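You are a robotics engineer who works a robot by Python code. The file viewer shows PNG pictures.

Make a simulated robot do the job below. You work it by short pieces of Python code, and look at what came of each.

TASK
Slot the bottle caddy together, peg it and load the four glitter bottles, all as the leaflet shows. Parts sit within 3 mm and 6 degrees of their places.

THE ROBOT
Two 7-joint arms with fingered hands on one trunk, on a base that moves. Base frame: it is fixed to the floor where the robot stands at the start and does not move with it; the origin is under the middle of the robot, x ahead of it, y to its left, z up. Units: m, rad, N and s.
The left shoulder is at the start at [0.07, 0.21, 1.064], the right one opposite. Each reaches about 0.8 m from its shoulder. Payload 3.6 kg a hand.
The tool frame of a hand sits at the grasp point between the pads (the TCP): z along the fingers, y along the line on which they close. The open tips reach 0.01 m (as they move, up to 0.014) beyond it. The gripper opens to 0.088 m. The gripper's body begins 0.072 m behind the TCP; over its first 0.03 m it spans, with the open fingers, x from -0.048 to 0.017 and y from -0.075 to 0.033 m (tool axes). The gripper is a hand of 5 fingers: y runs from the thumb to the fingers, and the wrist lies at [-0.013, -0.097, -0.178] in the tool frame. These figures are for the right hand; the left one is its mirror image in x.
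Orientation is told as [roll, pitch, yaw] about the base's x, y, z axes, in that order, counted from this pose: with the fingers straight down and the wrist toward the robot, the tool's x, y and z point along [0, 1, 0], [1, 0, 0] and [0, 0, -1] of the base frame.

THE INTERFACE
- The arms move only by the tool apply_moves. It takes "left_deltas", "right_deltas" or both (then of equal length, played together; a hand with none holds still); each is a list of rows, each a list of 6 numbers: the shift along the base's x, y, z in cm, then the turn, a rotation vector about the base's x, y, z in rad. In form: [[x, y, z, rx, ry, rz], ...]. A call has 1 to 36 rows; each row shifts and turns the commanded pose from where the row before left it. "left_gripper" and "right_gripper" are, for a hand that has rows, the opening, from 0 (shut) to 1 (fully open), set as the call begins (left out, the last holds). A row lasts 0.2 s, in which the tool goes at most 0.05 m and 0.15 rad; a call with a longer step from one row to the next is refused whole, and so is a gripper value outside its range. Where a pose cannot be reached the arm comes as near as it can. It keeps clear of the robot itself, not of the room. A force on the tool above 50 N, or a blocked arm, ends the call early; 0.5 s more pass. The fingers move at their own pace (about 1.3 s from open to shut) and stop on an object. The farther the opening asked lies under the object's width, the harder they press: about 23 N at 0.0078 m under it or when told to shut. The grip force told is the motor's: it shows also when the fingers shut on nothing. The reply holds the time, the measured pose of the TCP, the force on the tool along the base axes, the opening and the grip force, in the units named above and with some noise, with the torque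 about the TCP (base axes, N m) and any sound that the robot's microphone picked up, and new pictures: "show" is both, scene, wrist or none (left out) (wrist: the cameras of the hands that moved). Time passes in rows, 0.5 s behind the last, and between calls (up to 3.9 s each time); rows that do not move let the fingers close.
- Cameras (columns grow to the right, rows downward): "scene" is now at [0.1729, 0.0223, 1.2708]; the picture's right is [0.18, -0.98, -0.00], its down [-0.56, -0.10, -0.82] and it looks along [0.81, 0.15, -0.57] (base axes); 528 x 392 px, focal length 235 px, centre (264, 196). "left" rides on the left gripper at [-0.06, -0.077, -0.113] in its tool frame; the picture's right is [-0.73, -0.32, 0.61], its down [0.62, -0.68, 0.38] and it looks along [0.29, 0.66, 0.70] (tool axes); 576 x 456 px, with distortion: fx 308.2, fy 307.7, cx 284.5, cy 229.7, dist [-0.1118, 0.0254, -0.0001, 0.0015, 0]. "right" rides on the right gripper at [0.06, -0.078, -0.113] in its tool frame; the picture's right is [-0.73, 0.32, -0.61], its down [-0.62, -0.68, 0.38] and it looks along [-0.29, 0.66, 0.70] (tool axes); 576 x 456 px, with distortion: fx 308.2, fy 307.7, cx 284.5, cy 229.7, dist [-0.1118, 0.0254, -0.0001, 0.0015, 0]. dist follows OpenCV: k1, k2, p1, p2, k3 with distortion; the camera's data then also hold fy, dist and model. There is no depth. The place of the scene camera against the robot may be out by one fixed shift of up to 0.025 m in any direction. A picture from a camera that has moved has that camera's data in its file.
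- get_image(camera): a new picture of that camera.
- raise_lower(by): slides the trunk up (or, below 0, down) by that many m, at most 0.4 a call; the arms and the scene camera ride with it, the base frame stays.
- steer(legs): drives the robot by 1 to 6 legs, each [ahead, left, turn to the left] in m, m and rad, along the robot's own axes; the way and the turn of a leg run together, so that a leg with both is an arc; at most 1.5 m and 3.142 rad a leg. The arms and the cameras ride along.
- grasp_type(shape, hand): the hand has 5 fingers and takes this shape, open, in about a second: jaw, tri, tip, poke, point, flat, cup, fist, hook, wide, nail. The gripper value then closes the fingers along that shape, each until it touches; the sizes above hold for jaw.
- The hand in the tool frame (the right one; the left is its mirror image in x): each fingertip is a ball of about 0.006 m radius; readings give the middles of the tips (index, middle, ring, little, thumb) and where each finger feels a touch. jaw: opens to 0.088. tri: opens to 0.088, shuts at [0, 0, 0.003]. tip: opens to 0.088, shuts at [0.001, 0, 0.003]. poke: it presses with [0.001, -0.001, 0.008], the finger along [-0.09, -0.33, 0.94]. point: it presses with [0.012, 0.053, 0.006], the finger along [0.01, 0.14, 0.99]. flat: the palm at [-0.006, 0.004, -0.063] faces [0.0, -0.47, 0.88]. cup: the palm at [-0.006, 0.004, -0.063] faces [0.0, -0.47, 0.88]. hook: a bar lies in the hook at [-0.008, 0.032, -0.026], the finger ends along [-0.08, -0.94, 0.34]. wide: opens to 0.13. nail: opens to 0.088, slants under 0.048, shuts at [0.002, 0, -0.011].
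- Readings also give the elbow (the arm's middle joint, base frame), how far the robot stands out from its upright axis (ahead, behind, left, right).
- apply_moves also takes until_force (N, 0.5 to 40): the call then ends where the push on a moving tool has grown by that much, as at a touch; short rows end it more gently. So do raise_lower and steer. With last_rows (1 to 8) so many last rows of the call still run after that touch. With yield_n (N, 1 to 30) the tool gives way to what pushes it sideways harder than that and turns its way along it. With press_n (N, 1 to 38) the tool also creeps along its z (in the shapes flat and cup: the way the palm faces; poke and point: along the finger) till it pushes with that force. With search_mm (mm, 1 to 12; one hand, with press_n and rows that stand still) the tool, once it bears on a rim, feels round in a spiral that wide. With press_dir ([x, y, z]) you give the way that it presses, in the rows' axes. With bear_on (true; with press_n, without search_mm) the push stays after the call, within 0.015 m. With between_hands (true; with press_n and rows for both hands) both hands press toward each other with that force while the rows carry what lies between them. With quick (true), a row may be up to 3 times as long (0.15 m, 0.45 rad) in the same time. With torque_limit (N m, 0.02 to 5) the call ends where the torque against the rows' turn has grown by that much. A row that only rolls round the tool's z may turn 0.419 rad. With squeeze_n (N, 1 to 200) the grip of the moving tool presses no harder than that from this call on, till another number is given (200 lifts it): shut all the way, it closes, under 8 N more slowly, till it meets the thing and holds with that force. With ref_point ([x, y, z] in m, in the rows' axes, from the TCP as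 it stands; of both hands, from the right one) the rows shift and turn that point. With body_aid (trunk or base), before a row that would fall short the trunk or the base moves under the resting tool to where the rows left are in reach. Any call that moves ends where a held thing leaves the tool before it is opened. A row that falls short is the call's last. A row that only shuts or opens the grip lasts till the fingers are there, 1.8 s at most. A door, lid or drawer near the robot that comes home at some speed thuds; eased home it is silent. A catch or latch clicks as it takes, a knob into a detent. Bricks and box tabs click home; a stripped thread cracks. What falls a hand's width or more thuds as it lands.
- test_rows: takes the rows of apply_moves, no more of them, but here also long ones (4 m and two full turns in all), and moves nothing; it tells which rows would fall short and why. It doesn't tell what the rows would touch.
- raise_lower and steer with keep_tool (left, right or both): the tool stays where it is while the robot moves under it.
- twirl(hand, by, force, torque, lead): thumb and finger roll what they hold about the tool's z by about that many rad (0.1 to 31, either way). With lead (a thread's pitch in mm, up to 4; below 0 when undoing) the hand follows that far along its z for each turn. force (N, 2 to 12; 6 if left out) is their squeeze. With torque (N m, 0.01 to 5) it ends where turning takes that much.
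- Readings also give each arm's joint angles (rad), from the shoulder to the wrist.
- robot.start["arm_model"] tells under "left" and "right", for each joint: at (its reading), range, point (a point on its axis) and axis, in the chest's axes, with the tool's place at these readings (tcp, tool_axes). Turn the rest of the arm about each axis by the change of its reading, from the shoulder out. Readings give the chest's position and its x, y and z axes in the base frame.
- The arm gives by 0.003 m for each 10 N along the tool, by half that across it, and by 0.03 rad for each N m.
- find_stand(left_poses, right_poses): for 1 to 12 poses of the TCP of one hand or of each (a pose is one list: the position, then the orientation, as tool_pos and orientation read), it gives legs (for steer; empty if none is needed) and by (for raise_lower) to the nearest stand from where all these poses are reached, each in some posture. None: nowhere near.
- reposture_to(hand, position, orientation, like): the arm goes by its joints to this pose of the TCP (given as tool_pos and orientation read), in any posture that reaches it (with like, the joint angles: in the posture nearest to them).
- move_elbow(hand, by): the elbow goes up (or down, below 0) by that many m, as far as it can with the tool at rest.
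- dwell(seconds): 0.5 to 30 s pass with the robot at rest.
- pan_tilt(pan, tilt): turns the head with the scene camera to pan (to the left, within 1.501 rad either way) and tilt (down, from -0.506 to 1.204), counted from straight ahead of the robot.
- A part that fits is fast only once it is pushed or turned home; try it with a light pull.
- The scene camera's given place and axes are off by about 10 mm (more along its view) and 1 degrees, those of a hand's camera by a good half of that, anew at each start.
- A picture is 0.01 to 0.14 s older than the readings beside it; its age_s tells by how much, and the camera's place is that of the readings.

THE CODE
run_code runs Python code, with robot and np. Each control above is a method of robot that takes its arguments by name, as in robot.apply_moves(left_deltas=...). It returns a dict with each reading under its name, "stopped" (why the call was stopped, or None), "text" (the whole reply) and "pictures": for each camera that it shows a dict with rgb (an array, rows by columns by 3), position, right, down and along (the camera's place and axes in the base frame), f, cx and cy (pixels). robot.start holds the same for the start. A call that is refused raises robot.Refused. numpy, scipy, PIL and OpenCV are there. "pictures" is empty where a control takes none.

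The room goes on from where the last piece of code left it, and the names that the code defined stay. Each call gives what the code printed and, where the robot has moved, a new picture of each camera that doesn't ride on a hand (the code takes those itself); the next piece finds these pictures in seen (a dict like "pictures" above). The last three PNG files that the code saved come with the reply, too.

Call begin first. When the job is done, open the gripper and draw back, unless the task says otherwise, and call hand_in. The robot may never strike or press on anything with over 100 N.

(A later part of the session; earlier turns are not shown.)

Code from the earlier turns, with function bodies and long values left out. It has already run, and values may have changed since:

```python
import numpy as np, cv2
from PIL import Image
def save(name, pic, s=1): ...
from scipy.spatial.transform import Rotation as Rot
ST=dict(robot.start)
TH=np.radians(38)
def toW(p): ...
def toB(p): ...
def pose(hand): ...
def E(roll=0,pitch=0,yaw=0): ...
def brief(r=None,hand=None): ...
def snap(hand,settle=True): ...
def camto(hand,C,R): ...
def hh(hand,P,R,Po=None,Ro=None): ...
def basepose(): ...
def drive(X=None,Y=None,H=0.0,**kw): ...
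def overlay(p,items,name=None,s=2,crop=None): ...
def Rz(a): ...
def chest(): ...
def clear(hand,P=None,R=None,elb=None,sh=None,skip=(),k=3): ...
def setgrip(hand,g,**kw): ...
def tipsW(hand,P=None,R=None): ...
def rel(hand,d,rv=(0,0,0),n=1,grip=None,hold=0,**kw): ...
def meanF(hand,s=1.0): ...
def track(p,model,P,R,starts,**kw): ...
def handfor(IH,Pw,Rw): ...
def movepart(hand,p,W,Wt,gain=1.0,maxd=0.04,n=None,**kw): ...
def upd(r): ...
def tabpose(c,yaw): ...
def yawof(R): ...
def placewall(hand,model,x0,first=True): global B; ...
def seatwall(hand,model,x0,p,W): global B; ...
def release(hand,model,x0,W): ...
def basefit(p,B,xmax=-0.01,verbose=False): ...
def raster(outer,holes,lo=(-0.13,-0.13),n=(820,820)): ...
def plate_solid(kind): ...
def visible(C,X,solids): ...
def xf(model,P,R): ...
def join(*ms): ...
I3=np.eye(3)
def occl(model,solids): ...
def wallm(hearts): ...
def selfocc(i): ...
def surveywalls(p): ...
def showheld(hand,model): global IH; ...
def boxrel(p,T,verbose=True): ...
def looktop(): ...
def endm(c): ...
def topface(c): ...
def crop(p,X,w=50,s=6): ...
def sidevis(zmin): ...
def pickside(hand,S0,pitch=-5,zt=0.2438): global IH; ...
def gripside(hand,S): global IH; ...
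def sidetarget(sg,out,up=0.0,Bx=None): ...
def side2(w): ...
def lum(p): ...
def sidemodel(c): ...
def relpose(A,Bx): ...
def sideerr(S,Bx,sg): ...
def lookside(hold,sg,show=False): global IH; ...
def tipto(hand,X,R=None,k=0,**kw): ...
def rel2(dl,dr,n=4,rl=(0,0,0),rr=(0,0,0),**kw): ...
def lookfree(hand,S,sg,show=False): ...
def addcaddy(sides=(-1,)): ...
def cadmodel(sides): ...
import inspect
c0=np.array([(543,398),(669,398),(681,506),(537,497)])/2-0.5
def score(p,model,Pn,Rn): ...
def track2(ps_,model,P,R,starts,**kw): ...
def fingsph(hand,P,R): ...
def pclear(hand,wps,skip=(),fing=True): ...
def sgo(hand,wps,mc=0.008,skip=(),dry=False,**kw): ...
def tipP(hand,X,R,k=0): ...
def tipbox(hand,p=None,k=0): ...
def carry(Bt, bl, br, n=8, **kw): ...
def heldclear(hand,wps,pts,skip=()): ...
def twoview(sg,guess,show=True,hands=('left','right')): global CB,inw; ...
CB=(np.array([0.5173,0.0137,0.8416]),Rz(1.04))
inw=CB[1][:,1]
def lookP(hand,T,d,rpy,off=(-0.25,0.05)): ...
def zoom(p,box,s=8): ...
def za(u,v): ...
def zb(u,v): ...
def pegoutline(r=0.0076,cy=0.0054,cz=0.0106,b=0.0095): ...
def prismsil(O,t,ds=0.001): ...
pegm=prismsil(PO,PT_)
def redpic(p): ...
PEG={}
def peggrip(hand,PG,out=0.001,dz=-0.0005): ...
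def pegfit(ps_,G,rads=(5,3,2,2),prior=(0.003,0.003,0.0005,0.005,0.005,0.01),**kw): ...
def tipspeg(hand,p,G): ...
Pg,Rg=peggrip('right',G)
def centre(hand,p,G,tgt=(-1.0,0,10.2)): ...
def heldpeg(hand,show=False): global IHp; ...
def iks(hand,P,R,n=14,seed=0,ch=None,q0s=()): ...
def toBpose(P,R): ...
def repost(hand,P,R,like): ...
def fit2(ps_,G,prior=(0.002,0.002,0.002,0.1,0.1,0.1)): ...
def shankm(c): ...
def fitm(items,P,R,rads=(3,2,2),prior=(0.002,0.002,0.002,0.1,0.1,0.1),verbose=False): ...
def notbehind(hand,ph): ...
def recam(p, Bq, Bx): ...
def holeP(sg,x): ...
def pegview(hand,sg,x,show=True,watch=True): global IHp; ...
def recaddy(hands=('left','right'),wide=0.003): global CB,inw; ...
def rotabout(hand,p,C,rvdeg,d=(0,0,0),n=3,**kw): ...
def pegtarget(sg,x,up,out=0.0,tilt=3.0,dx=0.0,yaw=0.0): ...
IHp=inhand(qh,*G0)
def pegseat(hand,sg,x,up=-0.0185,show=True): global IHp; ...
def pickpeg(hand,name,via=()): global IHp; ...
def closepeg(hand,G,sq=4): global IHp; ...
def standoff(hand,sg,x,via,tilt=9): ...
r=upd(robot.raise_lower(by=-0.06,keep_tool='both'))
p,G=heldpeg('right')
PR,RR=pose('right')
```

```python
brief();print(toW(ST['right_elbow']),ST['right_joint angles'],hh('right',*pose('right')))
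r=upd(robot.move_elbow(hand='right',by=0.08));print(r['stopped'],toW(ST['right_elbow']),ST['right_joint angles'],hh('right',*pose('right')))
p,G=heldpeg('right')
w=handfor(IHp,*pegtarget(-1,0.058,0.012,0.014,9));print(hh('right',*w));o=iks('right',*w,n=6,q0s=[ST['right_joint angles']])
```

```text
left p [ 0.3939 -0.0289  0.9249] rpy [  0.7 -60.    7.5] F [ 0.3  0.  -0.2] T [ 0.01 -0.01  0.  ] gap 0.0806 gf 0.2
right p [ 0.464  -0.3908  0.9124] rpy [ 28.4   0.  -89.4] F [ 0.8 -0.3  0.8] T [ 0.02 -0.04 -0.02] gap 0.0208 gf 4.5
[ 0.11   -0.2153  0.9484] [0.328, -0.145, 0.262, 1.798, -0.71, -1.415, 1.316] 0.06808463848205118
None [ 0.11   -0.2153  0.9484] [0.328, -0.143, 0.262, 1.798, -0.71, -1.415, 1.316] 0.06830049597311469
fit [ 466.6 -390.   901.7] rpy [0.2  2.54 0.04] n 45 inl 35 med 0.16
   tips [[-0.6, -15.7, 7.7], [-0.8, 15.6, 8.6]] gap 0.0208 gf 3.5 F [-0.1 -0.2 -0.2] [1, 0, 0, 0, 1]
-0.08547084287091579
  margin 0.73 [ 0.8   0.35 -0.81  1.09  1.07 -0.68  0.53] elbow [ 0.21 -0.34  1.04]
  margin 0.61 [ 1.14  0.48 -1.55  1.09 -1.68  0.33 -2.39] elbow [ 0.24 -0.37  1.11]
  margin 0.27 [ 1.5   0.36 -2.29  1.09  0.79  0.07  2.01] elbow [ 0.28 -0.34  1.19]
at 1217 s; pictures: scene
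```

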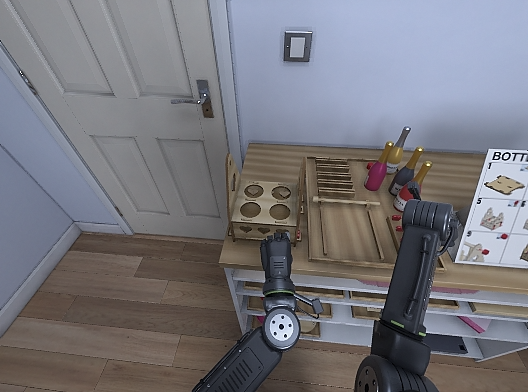

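```python
sgo('right',[(np.array([0.46,-0.37,0.93]),E(33,0,-50)),(np.array([0.47,-0.34,0.93]),E(38,0,-10))],step=0.025)
print(toW(ST['right_elbow']),ST['right_joint angles'],hh('right',*pose('right')))
if toW(ST['right_elbow'])[1]>-0.38:
    r=upd(robot.move_elbow(hand='right',by=0.06));print(r['stopped'],toW(ST['right_elbow']),ST['right_joint angles'])
sgo('right',[(np.array([0.53,-0.2,0.92]),E(40,0,0))],step=0.025)
print(toW(ST['right_elbow']),ST['right_joint angles'],hh('right',*pose('right')))
p,G=heldpeg('right')
qh,G,tip=standoff('right',-1,0.058,[])
```

```text
right clear [(0.0393, 'pegs', 'f0'), (0.0799, 'rimR', 'f0'), (0.0808, 'rimF', 'palm')] 
[ 0.0741 -0.4089  0.9794] [0.246, 0.522, 0.126, 1.658, 0.99, -1.197, 0.328] 0.23919868268993097
right clear [(0.0582, 'pegs', 'f0'), (0.0833, 'red', 'palm'), (0.0859, 'rod', 'f0')] 
[ 0.1448 -0.3393  0.984 ] [0.489, 0.309, -0.145, 1.45, 0.871, -1.138, 0.314] 0.15117055494916
fit [ 531.3 -195.6  910.8] rpy [ 0.36 -9.18 90.95] n 47 inl 46 med 0.1
   tips [[-1.1, -15.6, 7.3], [-1.0, 15.0, 7.8]] gap 0.0195 gf 4.2 F [-0.1 -0.1 -0.1] [1, 0, 0, 0, 1]
rpy [39.5 -0.4 -0.9] hh 0.081
right clear [(0.0156, 'cs-1_0', 'f4'), (0.0245, 'cs-1_2', 'cam'), (0.0281, 'cs-1_1', 'cam')] 
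  caddy seen [-0.2 -0.  -0.2] [ 0.1 -0.2 -0.2] 0.43 0.1
  tip[x,out,up] [ 0.7 13.1 15.1] roll 0.7 tilt 9.8 yaw -1.0 ([53, 7, 26], 0.2) fingers [[14.8, 17.6, 40.0], [-14.9, 18.3, 39.6]] gap 0.0197 F [ 0.3 -0.2 -0.4]
[(0.02, 'caddy', 'palm'), (0.025, 'cs-1_2', 'cam'), (0.028, 'cs-1_3', 'cam')]
at 1226 s; pictures: scene, a.png
```

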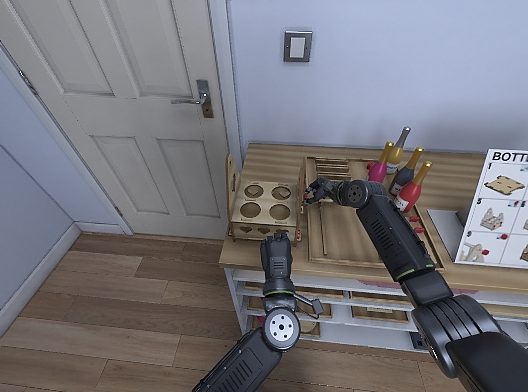

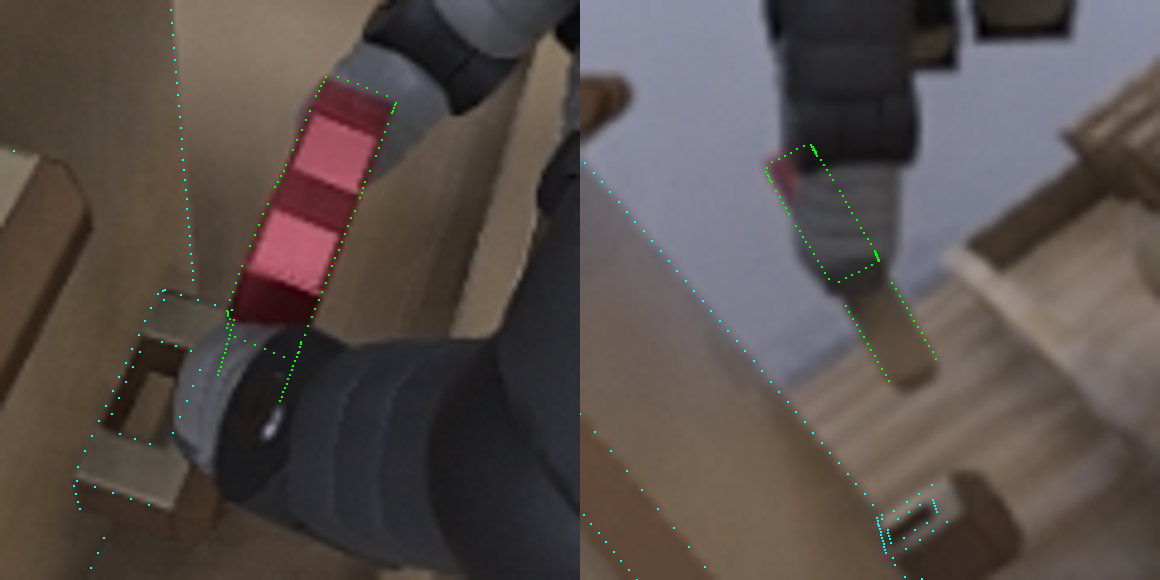

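```python
def pegin(hand,sg,x,qh,G,tip,tilt=9.0,dx=-0.0004):
    r=movepart(hand,qh,G,pegtarget(sg,x,0.005,0.003,tilt,dx),until_force=2.5)
    qh,G,tip=pegview(hand,sg,x,show=False)
    for i in range(2):
        d=np.array([dx*1000-tip[0],sg*(0.5-tip[1]),2.0-tip[2]])/1000
        if i and np.abs(d[:2]).max()<0.0006:break
        r=rel(hand,CB[1]@d,n=3,hold=1)
        qh,G,tip=pegview(hand,sg,x)
        if np.linalg.norm(toW(ST[hand+'_mean force']))>1.0:break
    print(clear(hand,skip=('caddy',)));return qh,G,tip
qh,G,tip=pegin('right',-1,0.058,qh,G,tip)
```

```text
caddy seen [-0.5  0.3  0.6] [ 0.  -0.2 -0. ] 0.44 0.11
  tip[x,out,up] [0.9 2.7 5.3] roll -0.1 tilt 9.0 yaw -0.2 ([55, 10, 25], 0.18) fingers [[14.9, 6.5, 29.7], [-14.8, 7.7, 29.1]] gap 0.0197 F [-0.3 -0.  -0.3]
  caddy seen [-0.6  0.9  0. ] [ 0.  -0.1 -0. ] 0.42 0.11
  tip[x,out,up] [-0.3  1.8  1.7] roll -0.2 tilt 8.6 yaw -0.0 ([53, 10, 25], 0.12) fingers [[13.8, 5.4, 26.3], [-15.9, 6.6, 25.8]] gap 0.0193 F [-0.3 -0.1  0.1]
  caddy seen [-1.1  0.6 -0.1] [ 0.  -0.2 -0.1] 0.42 0.1
  tip[x,out,up] [-0.   0.5  1.8] roll -0.5 tilt 8.5 yaw 0.0 ([53, 9, 20], 0.16) fingers [[13.9, 4.2, 26.5], [-15.8, 5.3, 25.9]] gap 0.0193 F [-0.1 -0.1 -0. ]
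[(0.009, 'cs-1_2', 'cam'), (0.01, 'cs-1_1', 'cam'), (0.018, 'cs-1_0', 'palm')]
at 1230 s; pictures: scene, a.png
```

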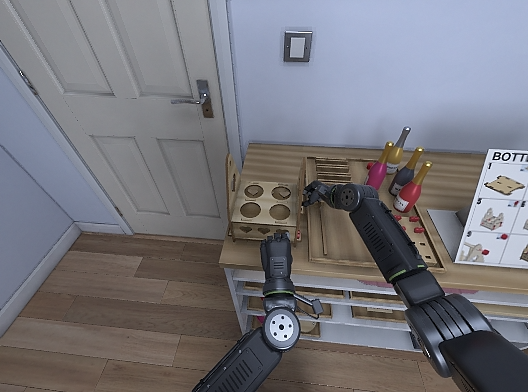

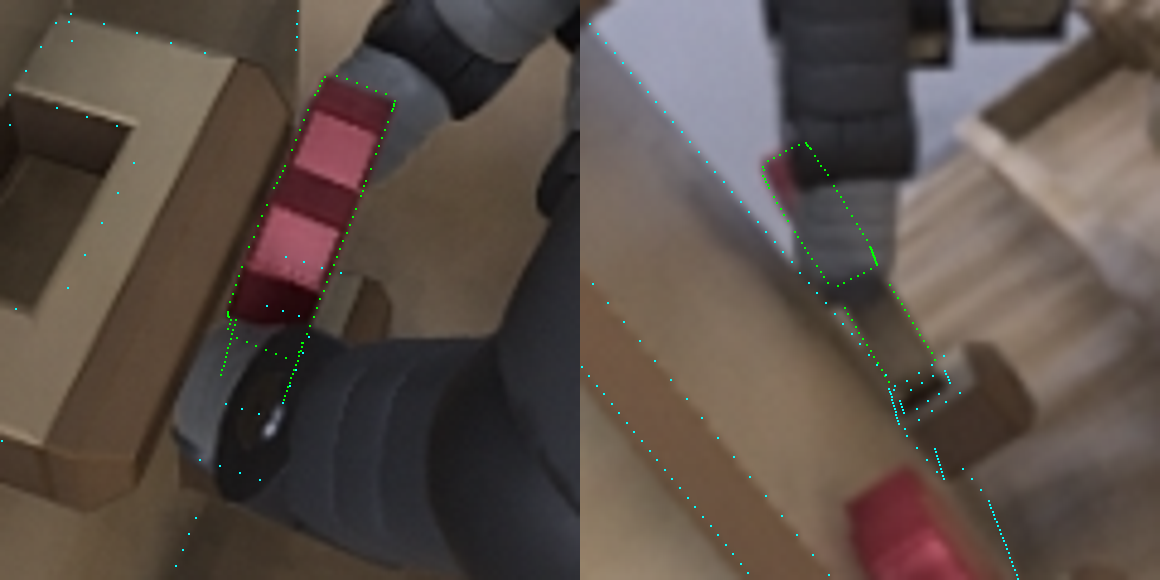

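```python
def pegdown(hand,sg,x,tot,st=0.0014,lim=0.9):
    n=int(np.ceil(tot/st));done=0
    for i in range(n):
        r=rel(hand,[0,0,-tot/n],n=2,hold=1);F=meanF(hand,0.6);done+=tot/n;print('   down %.1f'%(done*1000),F.round(1),ST[hand+'_finger_gap'])
        if np.linalg.norm(F)>lim:break
    return pegview(hand,sg,x)
qh,G,tip=pegdown('right',-1,0.058,0.0056)
```

```text
down 1.4 [0.2 0.  0.1] 0.0193
   down 2.8 [ 0.2  0.2 -0.1] 0.0193
   down 4.2 [-0.1  0.2  0.4] 0.0189
   down 5.6 [-0.1 -0.2  0.9] 0.0181
code28:51: RuntimeWarning: invalid value encountered in cast
  if usemask: ok&=p['hm'][np.clip(uv[:,1].astype(int),0,H-1),np.clip(uv[:,0].astype(int),0,W-1)]==0
  caddy seen [-0.1  0.4 -0. ] [ 0.1 -0.3 -0.1] 0.41 0.05
  tip[x,out,up] [ 0.5  1.1 -1.3] roll 0.3 tilt 6.1 yaw 2.4 ([52, 16, 20], 0.28) fingers [[13.1, 3.4, 21.6], [-14.4, 4.7, 21.5]] gap 0.0181 F [0.1 0.1 1. ]
at 1237 s; pictures: scene, a.png
```

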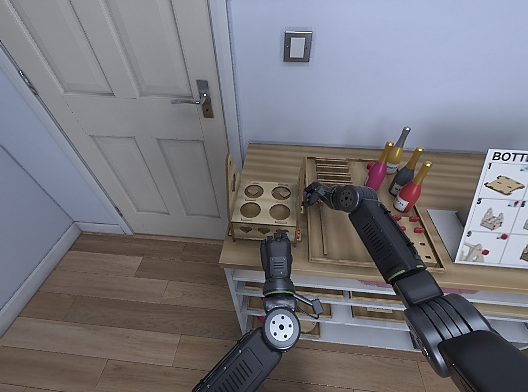

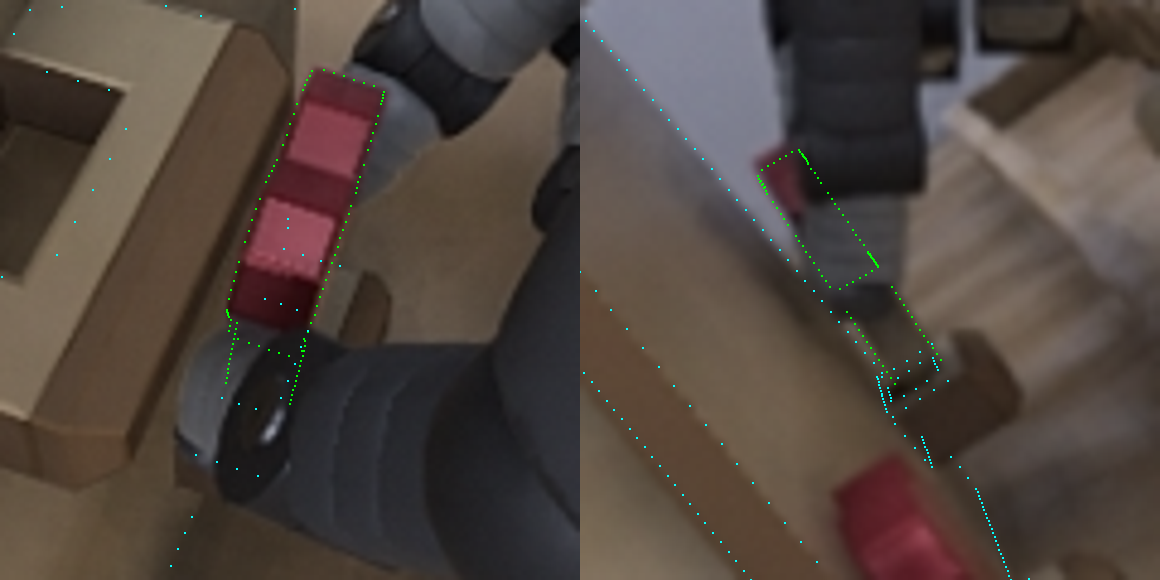

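```python
r=rel('right',[-0.0003,0,0.0012],n=2,hold=1)
r=rel('right',[-0.0013,0.0002,0.0],n=2,hold=1)
qh,G,tip=pegview('right',-1,0.058,show=False)
qh,G,tip=pegview('right',-1,0.058)
```

```text
caddy seen [-0.6 -0.  -0.8] [ 0.1 -0.3 -0.1] 0.53 0.05
  tip[x,out,up] [-2.2  1.4  0.8] roll -0.5 tilt 6.9 yaw 2.3 ([52, 18, 20], 0.22) fingers [[10.9, 3.8, 22.6], [-16.7, 5.2, 22.4]] gap 0.0181 F [ 0.1 -0.3 -0. ]
  caddy seen [-0.7  0.  -0.9] [ 0.1 -0.3 -0.1] 0.47 0.05
  tip[x,out,up] [-2.7  1.5  1. ] roll 0.4 tilt 6.8 yaw 2.4 ([51, 18, 20], 0.21) fingers [[11.0, 3.7, 22.7], [-16.5, 5.1, 22.5]] gap 0.0181 F [-0.2 -0.2  0. ]
at 1239 s; pictures: scene, a.png
```

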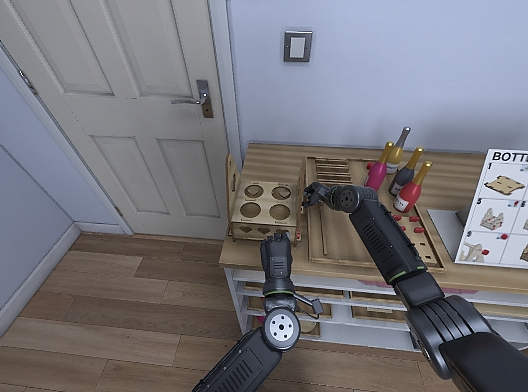

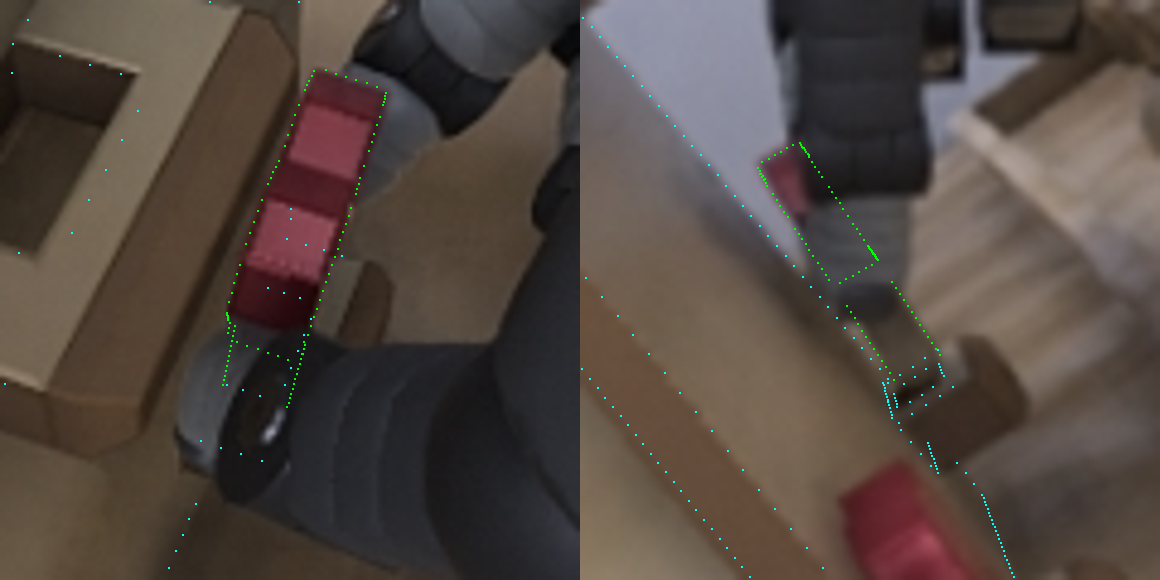

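```python
def fmid(hand,qh,sg,x): return (((tipsW(hand,qh['tP'],qh['tR'])[[0,4]]-CB[0])@CB[1]-holeP(sg,x))*[1,sg,1]*1000)
mid=tipsW('right',qh['tP'],qh['tR'])[[0,4]].mean(0)
r=rotabout('right',qh,mid,np.array([2.5,0,-1.5]),d=[0.0027,0,0.0003],n=3,hold=1)
qh,G,tip=pegview('right',-1,0.058)
print(fmid('right',qh,-1,0.058).mean(0))
Image.fromarray(crop(qh,G[0]+[0,0,0.004],60,8)).save('b.png')
```

```text
caddy seen [-0.7  0.6 -0.7] [ 0.  -0.1 -0. ] 0.47 0.1
  tip[x,out,up] [-1.1  0.5  1. ] roll 2.0 tilt 9.1 yaw 0.4 ([52, 14, 17], 0.26) fingers [[13.1, 4.2, 22.4], [-14.4, 4.8, 22.2]] gap 0.0177 F [-0.3 -0.2  0.2]
[-0.6711  4.4901 22.3182]
at 1241 s; pictures: scene, a.png, b.png
```

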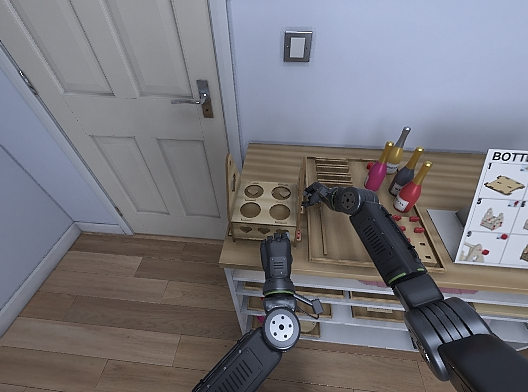

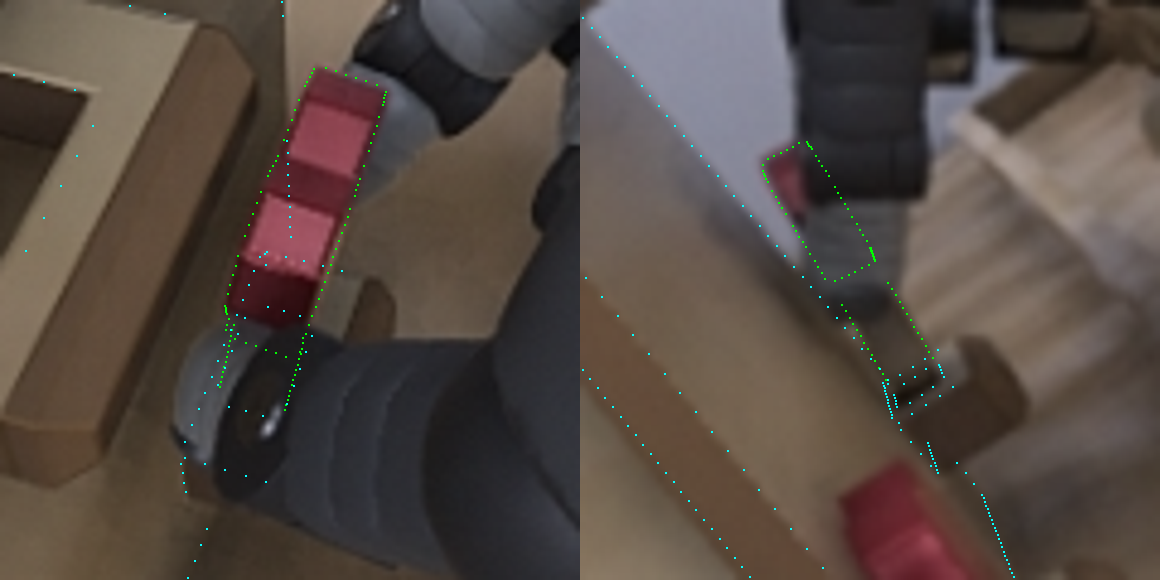

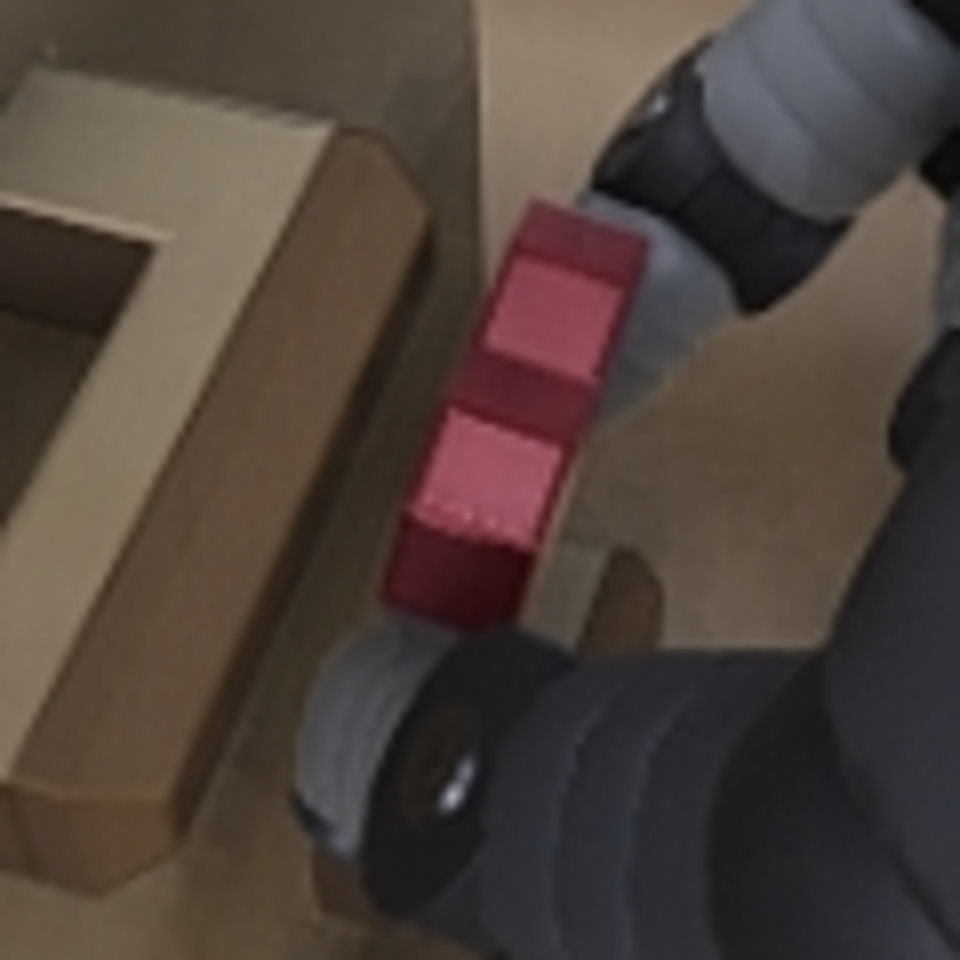

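```python
r=rel('right',inw*0.001+[0.0005,0,0],n=2,hold=1)
qh,G,tip=pegview('right',-1,0.058,show=False)
def pegdown(hand,sg,x,tot,st=0.0012,lim=0.8,lat=0.0):
    n=int(np.ceil(tot/st));done=0
    for i in range(n):
        r=rel(hand,np.array([0,0,-tot/n])-sg*inw*lat/n,n=2,hold=1);F=meanF(hand,0.6);done+=tot/n;print('   down %.1f'%(done*1000),F.round(1),ST[hand+'_finger_gap'])
        if np.linalg.norm(F)>lim:break
    return pegview(hand,sg,x)
qh,G,tip=pegdown('right',-1,0.058,0.0036)
```

```text
caddy seen [-0.7  0.6 -0.7] [ 0.1 -0.3 -0.1] 0.44 0.05
  tip[x,out,up] [-1.4 -0.2  1.2] roll 2.8 tilt 9.3 yaw 0.5 ([52, 14, 17], 0.3) fingers [[13.2, 3.6, 22.6], [-14.4, 4.2, 22.3]] gap 0.0177 F [-0.4  0.1  0.2]
   down 1.2 [-0.1  0.  -0.2] 0.0177
   down 2.4 [ 0.1  0.1 -0.1] 0.0177
   down 3.6 [ 0.1 -0.  -0.1] 0.0177
  caddy seen [-0.7  0.6 -0.8] [-0.  -0.3 -0. ] 0.51 0.18
  tip[x,out,up] [-1.  -1.3 -2. ] roll 3.3 tilt 10.2 yaw 0.3 ([52, 15, 16], 0.36) fingers [[13.9, 3.0, 19.1], [-13.6, 3.6, 18.9]] gap 0.0177 F [-0.1 -0.1  0.2]
at 1247 s; pictures: scene, a.png
```

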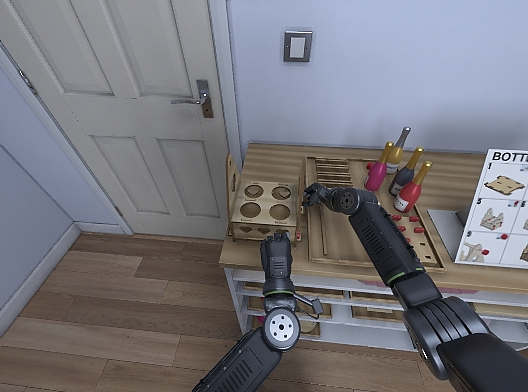

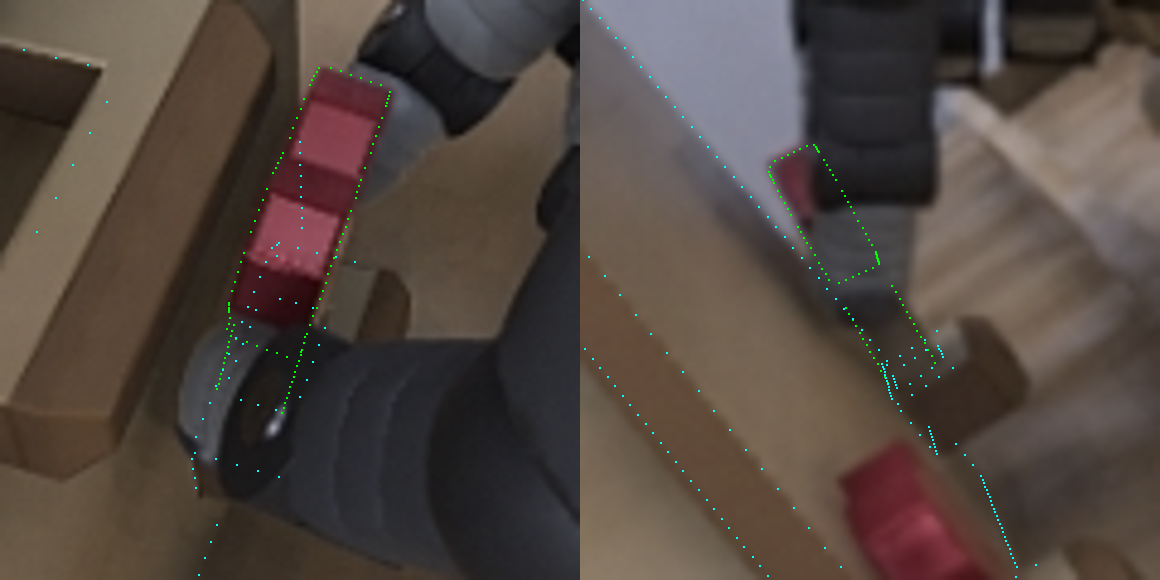

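```python
qh,G,tip=pegdown('right',-1,0.058,0.002,st=0.001)
def pegrelease(hand,sg,x):
    global IHp
    g=ST[hand+'_finger_gap']
    setgrip(hand,(g+0.006)/0.088);upd(robot.dwell(seconds=0.5))
    p=snap(hand);Image.fromarray(crop(p,p['tP'],60,5)).save('b.png')
    rel(hand,sg*inw*0.001+[0,0,0.001]);setgrip(hand,0.36)
    rel(hand,sg*inw*0.012+[0,0,0.008],n=3)
    return pegseat(hand,sg,x)
if tip[2]<-2.5: qh,G,tip=pegrelease('right',-1,0.058)
```

```text
down 1.0 [0. 0. 0.] 0.0177
   down 2.0 [-0.3  0.   0.2] 0.0177
  caddy seen [-0.7  0.1  0.1] [ 0.  -0.1 -0.1] 0.47 0.22
  tip[x,out,up] [-1.4 -1.7 -3.1] roll 3.9 tilt 10.3 yaw 0.3 ([51, 16, 14], 0.39) fingers [[13.9, 2.7, 18.0], [-13.7, 3.3, 17.7]] gap 0.0177 F [ 0.1 -0.1  0.3]
  caddy seen [-0.5  0.6 -1.2] [-0.1 -0.2  0. ] 0.49 0.28
  tip[x,out,up] [ -0.2  -0.6 -18.6] roll 1.2 tilt -0.2 yaw 1.5 ([78, 73, 0], 0.29) fingers [[22.5, 16.9, 26.1], [-21.3, 16.7, 26.8]] gap 0.0316 F [-0.1  0.   0.4]
at 1256 s; pictures: scene, b.png, a.png
```

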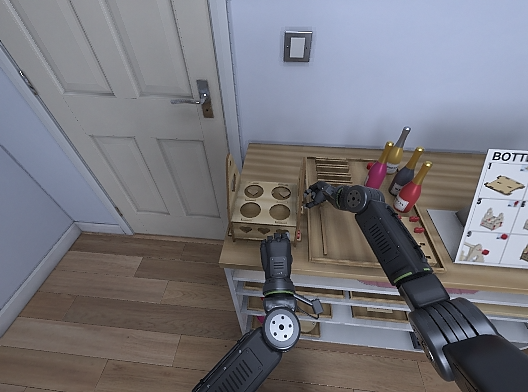

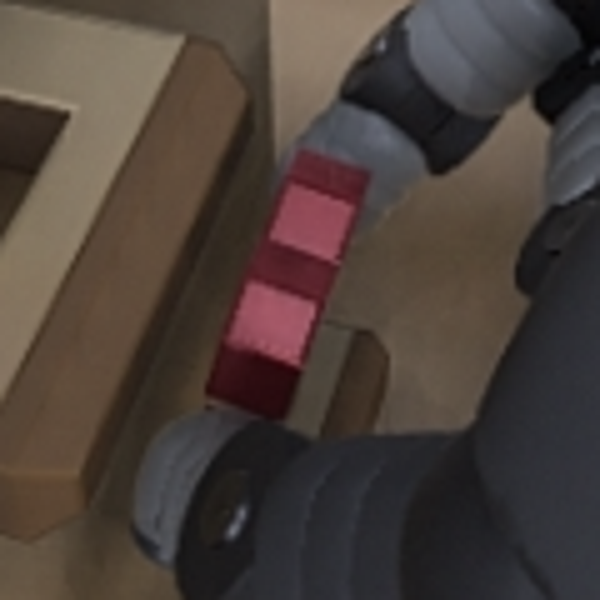

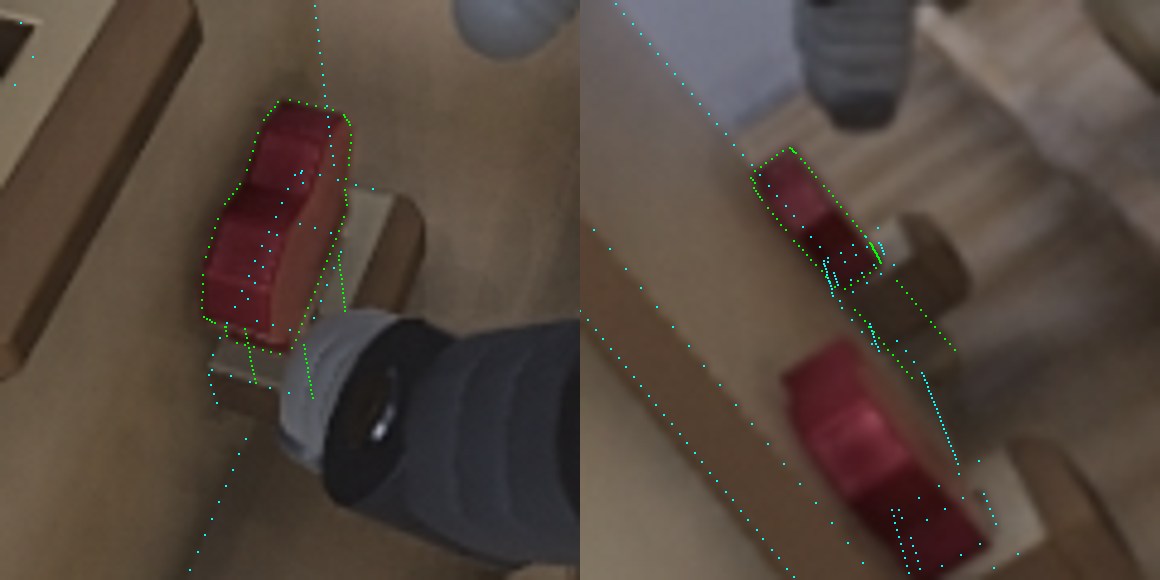

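```python
PR,RR=pose('right')
sgo('right',[(PR+[-0.01,-0.06,0.03],RR),(np.array([0.42,-0.28,0.98]),E(25,0,0))])
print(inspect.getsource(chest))
c0,Rch0=chest();b0=basepose();print(c0,b0)
def chestat(X,Y,H=0,z=None):
    c0,R0_=chest();b=basepose();dR=Rz(H-np.degrees(b[2]));c=np.array([X,Y,0])+dR@(c0-[b[0],b[1],0])
    if z:c[2]=z
    return c,dR@R0_
Pg,Rg=peggrip('left',PEG['L1'])
for X,Y,H in((-0.085,-0.5,0),(-0.085,-0.62,0),(-0.085,-0.75,0),(-0.03,-0.55,30),(-0.03,-0.65,30)):
    print(X,Y,H);o=iks('left',Pg,Rg,n=6,ch=chestat(X,Y,H))
```

```text
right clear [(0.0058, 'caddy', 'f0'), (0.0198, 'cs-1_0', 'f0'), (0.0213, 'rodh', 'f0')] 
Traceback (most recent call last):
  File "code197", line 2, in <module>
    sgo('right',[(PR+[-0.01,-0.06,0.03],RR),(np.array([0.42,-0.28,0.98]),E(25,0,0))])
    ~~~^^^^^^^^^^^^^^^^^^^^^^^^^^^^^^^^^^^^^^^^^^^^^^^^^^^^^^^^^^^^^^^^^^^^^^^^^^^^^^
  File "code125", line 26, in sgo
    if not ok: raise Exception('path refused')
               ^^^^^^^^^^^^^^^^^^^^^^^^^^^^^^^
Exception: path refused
at 1256 s; pictures: scene
```

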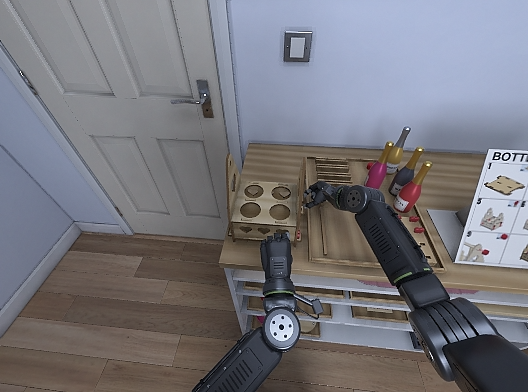

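```python
PR,RR=pose('right')
sgo('right',[(PR+[-0.01,-0.06,0.03],RR),(np.array([0.42,-0.28,0.98]),E(25,0,0))],mc=0.004)
c0,Rch0=chest();b0=basepose();print(c0,b0)
def chestat(X,Y,H=0,z=None):
    c0,R0_=chest();b=basepose();dR=Rz(H-np.degrees(b[2]));c=np.array([X,Y,0])+dR@(c0-[b[0],b[1],0])
    if z:c[2]=z
    return c,dR@R0_
Pg,Rg=peggrip('left',PEG['L1'])
for X,Y,H in((-0.085,-0.5,0),(-0.085,-0.62,0),(-0.085,-0.75,0),(-0.03,-0.55,30),(-0.03,-0.65,30)):
    print(X,Y,H);o=iks('left',Pg,Rg,n=6,ch=chestat(X,Y,H))
```

```text
right clear [(0.0058, 'caddy', 'f0'), (0.0198, 'cs-1_0', 'f0'), (0.0213, 'rodh', 'f0')] 
[-0.082  -0.0418  1.2269] [-0.0848 -0.0418 -0.0052]
-0.085 -0.5 0
  margin 0.04 [ 1.67  0.   -2.53  1.48  1.29 -1.29 -2.9 ] elbow [ 0.29 -0.3   1.24]
-0.085 -0.62 0
  margin 0.08 [ 0.26 -0.32  0.13  1.64  2.18  1.33 -1.54] elbow [ 0.09 -0.5   0.95]
  margin 0.07 [ 0.25 -0.31  0.11  1.64 -0.94 -1.35  1.61] elbow [ 0.09 -0.5   0.95]
  margin 0.00 [ 1.7   0.34 -2.57  1.64  1.04 -1.24 -2.93] elbow [ 0.28 -0.32  1.24]
-0.085 -0.75 0
  margin 0.21 [ 0.34 -0.19  0.42  1.64  2.39  1.2  -1.81] elbow [ 0.11 -0.59  0.95]
  margin 0.18 [ 0.32 -0.15  0.38  1.64 -0.73 -1.23  1.37] elbow [ 0.11 -0.57  0.95]
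  margin 0.01 [ 1.19  0.94 -1.76  1.64  0.52 -1.41  2.8 ] elbow [ 0.17 -0.31  1.15]
-0.03 -0.55 30
-0.03 -0.65 30
  margin 0.04 [ 0.33 -0.33 -0.45  1.37 -0.8  -1.37  1.73] elbow [ 0.08 -0.47  0.97]
  margin 0.03 [ 0.31 -0.37 -0.41  1.37  2.3   1.35 -1.44] elbow [ 0.08 -0.48  0.97]
  margin 0.02 [ 1.41  0.02 -2.12  1.37  0.77 -1.4   2.93] elbow [ 0.19 -0.3   1.16]
at 1259 s; pictures: scene
```

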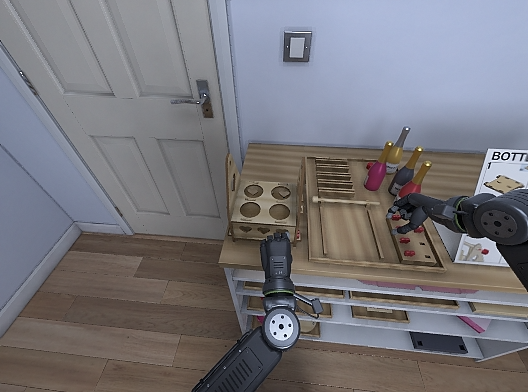

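```python
PL,RL=pose('left')
sgo('left',[(PL+[-0.03,0.06,0.03],RL),(np.array([0.30,0.20,1.0]),E(0,-50,0)),(np.array([0.27,0.33,1.02]),E(0,-40,0))])
Pt,Rt=np.array([0.27,0.35,1.02]),E(-25,-5,10)
o=iks('left',Pt,Rt,n=8);print(ST['left_joint angles'])
```

```text
left clear [(0.0501, 'caddy', 'f4'), (0.0513, 'cs-1_0', 'f4'), (0.0603, 'cs-1_1', 'f4')] left hand would fall short: row 5, 6, 7 (row 5: joint 4 at its end (1 is at the shoulder); short by 0.035 m and 0.035 rad; another posture of the arm reaches the last pose; with body_aid the robot looks for a place from which the rows are in reach)
Traceback (most recent call last):
  File "code199", line 2, in <module>
    sgo('left',[(PL+[-0.03,0.06,0.03],RL),(np.array([0.30,0.20,1.0]),E(0,-50,0)),(np.array([0.27,0.33,1.02]),E(0,-40,0))])
    ~~~^^^^^^^^^^^^^^^^^^^^^^^^^^^^^^^^^^^^^^^^^^^^^^^^^^^^^^^^^^^^^^^^^^^^^^^^^^^^^^^^^^^^^^^^^^^^^^^^^^^^^^^^^^^^^^^^^^^
  File "code125", line 26, in sgo
    if not ok: raise Exception('path refused')
               ^^^^^^^^^^^^^^^^^^^^^^^^^^^^^^^
Exception: path refused
at 1259 s; pictures: scene
```

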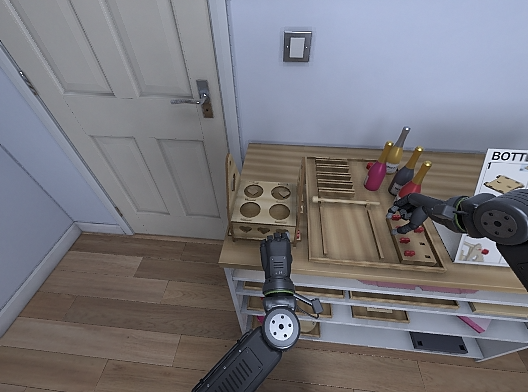

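```python
drive(-0.26,-0.04)
PL,RL=pose('left')
sgo('left',[(np.array([0.20,0.15,0.98]),E(0,-45,0)),(np.array([0.19,0.27,1.0]),E(-10,-25,5))])
Pt,Rt=np.array([0.19,0.29,1.0]),E(-28,-5,25)
o=iks('left',Pt,Rt,n=8);print(ST['left_joint angles'])
```

```text
base [-0.2575 -0.0399 -0.0032] None
left clear [(0.1926, 'table', 'f4'), (0.2133, 'rimF', 'f4'), (0.2133, 'rimL', 'f4')] left hand would fall short: row 5 (row 5: joint 5 at its end (1 is at the shoulder); short by 0.046 m and 0.14 rad; another posture of the arm reaches the last pose; with body_aid the robot looks for a place from which the rows are in reach)
Traceback (most recent call last):
  File "code200", line 3, in <module>
    sgo('left',[(np.array([0.20,0.15,0.98]),E(0,-45,0)),(np.array([0.19,0.27,1.0]),E(-10,-25,5))])
    ~~~^^^^^^^^^^^^^^^^^^^^^^^^^^^^^^^^^^^^^^^^^^^^^^^^^^^^^^^^^^^^^^^^^^^^^^^^^^^^^^^^^^^^^^^^^^^
  File "code125", line 26, in sgo
    if not ok: raise Exception('path refused')
               ^^^^^^^^^^^^^^^^^^^^^^^^^^^^^^^
Exception: path refused
at 1261 s; pictures: scene
```

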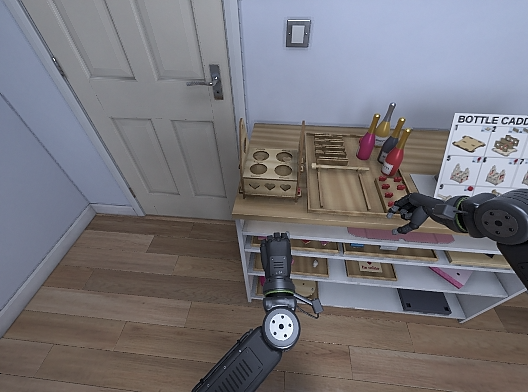

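```python
sgo('left',[(np.array([0.20,0.18,1.0]),E(0,-45,0))])
Pt,Rt=np.array([0.19,0.29,1.0]),E(-28,-5,25)
o=iks('left',Pt,Rt,n=8);print(ST['left_joint angles'])
q=[v[1] for v in o if v[1][5]<0][0]
repost('left',Pt,Rt,q)
upd(robot.grasp_type(shape='tip',hand='left'));setgrip('left',0.34)
upd(robot.grasp_type(shape='fist',hand='right'))
b=basepose();off=np.array([b[0]+0.085,b[1]-0.072,0])
RW=E(0,-60,-8);PW=camto('right',(0.265,0.135,0.905),RW);print(PW)
sgo('right',[(np.array([0.25,-0.18,0.96]),E(5,-40,-5)),(PW+off,RW)],dry=True);print(hh('right',PW+off,RW))
```

```text
left clear [(0.1928, 'table', 'f4'), (0.2134, 'rimF', 'f4'), (0.2134, 'rimL', 'f4')] 
  margin 0.23 [ 0.65  1.67 -1.03  2.29  0.57 -0.63  1.78] elbow [-0.18  0.48  1.24]
  margin 0.23 [-0.46  1.19  0.33  2.29  0.76 -0.92  1.27] elbow [-0.21  0.46  1.12]
  margin 0.23 [ 0.92  1.66 -1.28  2.29 -2.55  0.65 -1.4 ] elbow [-0.18  0.48  1.24]
  margin 0.02 [2.27 0.07 2.54 2.29 2.37 1.07 1.1 ] elbow [0.06 0.21 1.41]
[-0.204, 0.845, -0.349, 2.45, 2.623, 0.902, -1.977]
left p [0.1901 0.2917 0.9992] rpy [-27.9  -4.8  24.9] F [ 0.2 -0.2 -0.9] T [-0.01  0.01  0.  ] gap 0.0806 gf 0.0
[0.618, 1.684, -0.997, 2.297, 0.576, -0.628, 1.784] None
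[0.3817 0.0625 0.9167]
right clear [(0.1418, 'table', 'f4'), (0.1671, 'rimF', 'f4'), (0.1671, 'rimL', 'f4')] right hand would fall short: row 5, 6, 7, 8, 9, 10, 11, 12, 13, 14, 15, 16, 17, 18, 19, 20, 21, 22, 23, 24, 25, 26, 27, 28 (row 5: the arm is stretched; short by 0.045 m and 0.052 rad; no clear posture reaches the last pose from here; with body_aid the robot looks for a place from which the rows are
1.003810197517546
at 1272 s; pictures: scene
```

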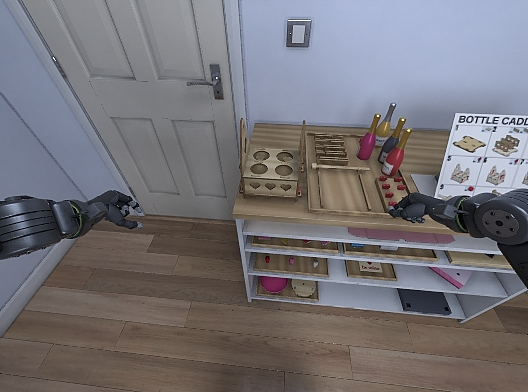

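```python
print(b,off,basepose(),pose('right')[0],{k:v for k,v in ST.items() if 'base' in k or 'chest' in k})
```

```text
[-0.2574 -0.04   -0.0032] [-0.1724 -0.112   0.    ] [-0.213  -0.075  -0.0032] [-0.0172  1.0345 -0.1702] {'chest position': [-0.1785, -0.1893, 1.2284], 'chest axes': [[0.7896, 0.6136, -0.0017], [-0.6136, 0.7896, -0.0003], [0.0011, 0.0013, 1.0]]}
at 1272 s; pictures: none, as the robot has not moved
```

```python
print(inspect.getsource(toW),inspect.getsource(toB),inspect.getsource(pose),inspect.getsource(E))
import dis,types
used={}
def scan(co,n):
    for i in dis.get_instructions(co):
        if i.opname=='LOAD_GLOBAL' and i.argval in globals() and not callable(globals()[i.argval]) and not isinstance(globals()[i.argval],types.ModuleType):used.setdefault(i.argval,set()).add(n)
    for c_ in co.co_consts:
        if isinstance(c_,types.CodeType):scan(c_,n)
for n,f in list(globals().items()):
    if isinstance(f,types.FunctionType) and f.__code__.co_filename.startswith('code'):scan(f.__code__,n)
print({k:sorted(v)[:3] for k,v in used.items()})
```

```text
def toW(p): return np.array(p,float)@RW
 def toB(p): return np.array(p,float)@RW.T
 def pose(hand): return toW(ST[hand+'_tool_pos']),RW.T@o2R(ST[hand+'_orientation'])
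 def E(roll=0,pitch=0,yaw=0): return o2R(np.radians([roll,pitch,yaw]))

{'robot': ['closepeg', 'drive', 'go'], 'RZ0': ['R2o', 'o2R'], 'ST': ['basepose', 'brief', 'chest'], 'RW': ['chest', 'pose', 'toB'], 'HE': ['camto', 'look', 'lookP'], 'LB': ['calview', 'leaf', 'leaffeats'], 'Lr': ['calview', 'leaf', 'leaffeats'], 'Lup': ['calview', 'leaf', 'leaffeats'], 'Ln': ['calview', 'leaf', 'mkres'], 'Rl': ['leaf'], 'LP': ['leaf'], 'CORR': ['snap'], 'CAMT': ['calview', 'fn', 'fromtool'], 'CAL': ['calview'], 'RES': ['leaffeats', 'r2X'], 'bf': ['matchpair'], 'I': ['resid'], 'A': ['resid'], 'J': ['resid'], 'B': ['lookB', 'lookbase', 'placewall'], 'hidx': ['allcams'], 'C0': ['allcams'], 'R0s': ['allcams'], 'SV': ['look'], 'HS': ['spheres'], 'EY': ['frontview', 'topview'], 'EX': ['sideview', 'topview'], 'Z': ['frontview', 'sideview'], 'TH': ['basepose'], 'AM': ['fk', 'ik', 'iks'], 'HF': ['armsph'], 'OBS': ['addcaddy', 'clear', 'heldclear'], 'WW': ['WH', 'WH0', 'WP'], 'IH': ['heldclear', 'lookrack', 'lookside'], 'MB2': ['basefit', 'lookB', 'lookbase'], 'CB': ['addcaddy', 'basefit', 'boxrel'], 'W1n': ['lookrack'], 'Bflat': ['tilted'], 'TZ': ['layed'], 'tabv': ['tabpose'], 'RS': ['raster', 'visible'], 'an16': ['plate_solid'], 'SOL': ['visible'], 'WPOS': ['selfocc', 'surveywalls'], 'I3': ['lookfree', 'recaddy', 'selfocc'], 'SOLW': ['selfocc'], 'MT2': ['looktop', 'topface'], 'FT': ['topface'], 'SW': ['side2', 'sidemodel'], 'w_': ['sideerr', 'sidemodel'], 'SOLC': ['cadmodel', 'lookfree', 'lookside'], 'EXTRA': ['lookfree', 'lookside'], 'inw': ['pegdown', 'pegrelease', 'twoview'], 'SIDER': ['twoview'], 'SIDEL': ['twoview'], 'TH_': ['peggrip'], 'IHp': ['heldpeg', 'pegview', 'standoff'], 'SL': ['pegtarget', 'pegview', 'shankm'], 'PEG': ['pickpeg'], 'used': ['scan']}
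at 1272 s; pictures: none, as the robot has not moved
```

```python
RW=Rot.from_euler('z',TH).as_matrix();print(np.degrees(TH),basepose());brief()
assert np.linalg.norm(pose('left')[0]-[0.1901,0.2917,0.9992])<0.004
b=basepose();off=np.array([b[0]+0.085,b[1]-0.072,0])
Rwat=E(0,-60,-8);Pwat=camto('right',(0.265,0.135,0.905),Rwat);print(Pwat,hh('right',Pwat+off,Rwat))
sgo('right',[(np.array([0.25,-0.18,0.96]),E(5,-40,-5)),(Pwat+off,Rwat)]);print(ST['right_joint angles'])
# left hand to its carrying place
Rcar=E(-30,0,45);Pcar=np.array([0.385+0.085,0.36,0.98])
sgo('left',[(Pcar+[b[0],b[1],0],Rcar)]);print(ST['left_joint angles'],hh('left',*pose('left')))
drive(-0.2,-0.78);drive(-0.085,-0.78);brief();print(clear('left'),clear('right'))
```

```text
38.0 [-0.2574 -0.04   -0.0032]
left p [0.1902 0.2887 1.0011] rpy [-27.8  -4.8  24.8] F [ 0.2 -0.2 -0.5] T [-0.01  0.01  0.01] gap 0.0292 gf 0.0
right p [ 0.2446 -0.278   0.981 ] rpy [25.3 -0.2 -0.1] F [-0.7  0.4 -1.2] T [ 0.   -0.03 -0.01] gap 0.0 gf 0.1
[0.3817 0.0625 0.9167] 0.2256075052467948
right clear [(0.1924, 'table', 'f4'), (0.1944, 'rimF', 'f4'), (0.1961, 'rimL', 'f4')] 
[-0.005, 0.14, -0.913, 1.785, -1.569, -1.054, 1.522]
left clear [(0.2811, 'table', 'f4'), (0.2898, 'caddy', 'f0'), (0.2927, 'cs1_0', 'f0')] 
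[0.628, 1.569, -0.998, 2.227, 0.522, -0.887, 2.068] 0.25201106959518693
base [-0.2046 -0.7849 -0.0012] None
base [-0.0749 -0.7784 -0.0002] None
left p [ 0.3883 -0.4165  0.9801] rpy [-30.2   0.1  45.4] F [-0.   0.1  0.8] T [ 0.01  0.02 -0.03] gap 0.0292 gf 0.1
right p [ 0.3876 -0.7892  0.9156] rpy [ -0.2 -59.9  -7.4] F [-0.6  0.1 -0.8] T [-0.01 -0.02 -0.04] gap 0.0806 gf 0.0
[(0.129, 'pegs', 'palm'), (0.147, 'rimF', 'palm'), (0.153, 'leaflet', 'palm')] [(0.091, 'table', 'palm'), (0.101, 'leaflet', 'palm'), (0.125, 'leafstand', 'palm')]
at 1284 s; pictures: scene
```

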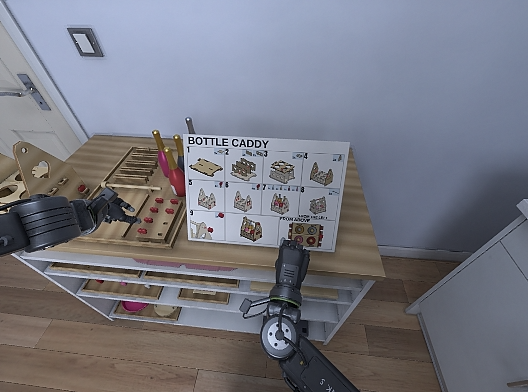

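```python
for k in('R0','R1'):PEG.pop(k,None)
def reblock(hand,wide=0.006):
    p=snap(hand);q=redpic(p);C=np.array([0.49,-0.395,0.844])
    m=join(*[xf(pegm,v[0]-C,v[1]) for v in PEG.values()])
    st=[(np.array([i,j,0])*wide,I3) for i in(-1,0,1) for j in(-1,0,1)]
    P,R=track(q,m,C,I3,st,rads=(8,4,2,2),prior=(0.02,0.02,0.0005,0.001,0.001,0.01))
    for k,v in PEG.items():PEG[k]=(P+R@(v[0]-C),R@v[1])
    print('  block shift',((P-C)*1000).round(1));overlay(p,[(pegm,*v) for v in PEG.values()],'c.png',1.5);return p
Pg,Rg=peggrip('left',PEG['L0'])
sgo('left',[(Pg+[-0.02,-0.01,0.09],E(-30,0,70)),(Pg+[-0.015,0,0.06],Rg)]);print(ST['left_joint angles'],clear('left'),hh('left',*pose('left')))
p=reblock('left')
save('b.png',snap('right',settle=False),2)
```

```text
left clear [(0.0419, 'pegs', 'f0'), (0.0662, 'rimF', 'f0'), (0.0873, 'table', 'f0')] 
[1.653, 1.154, -2.231, 1.988, 0.59, -1.414, 2.913] [(0.068, 'pegs', 'palm'), (0.084, 'rimF', 'palm'), (0.103, 'table', 'palm')] 0.20030526662684325
track [ 488.7 -395.9  844.7] rpy [-0.01 -0.03 -0.02] score 190/456
  block shift [-1.3 -0.9  0.7]
at 1288 s; pictures: scene, c.png, b.png
```

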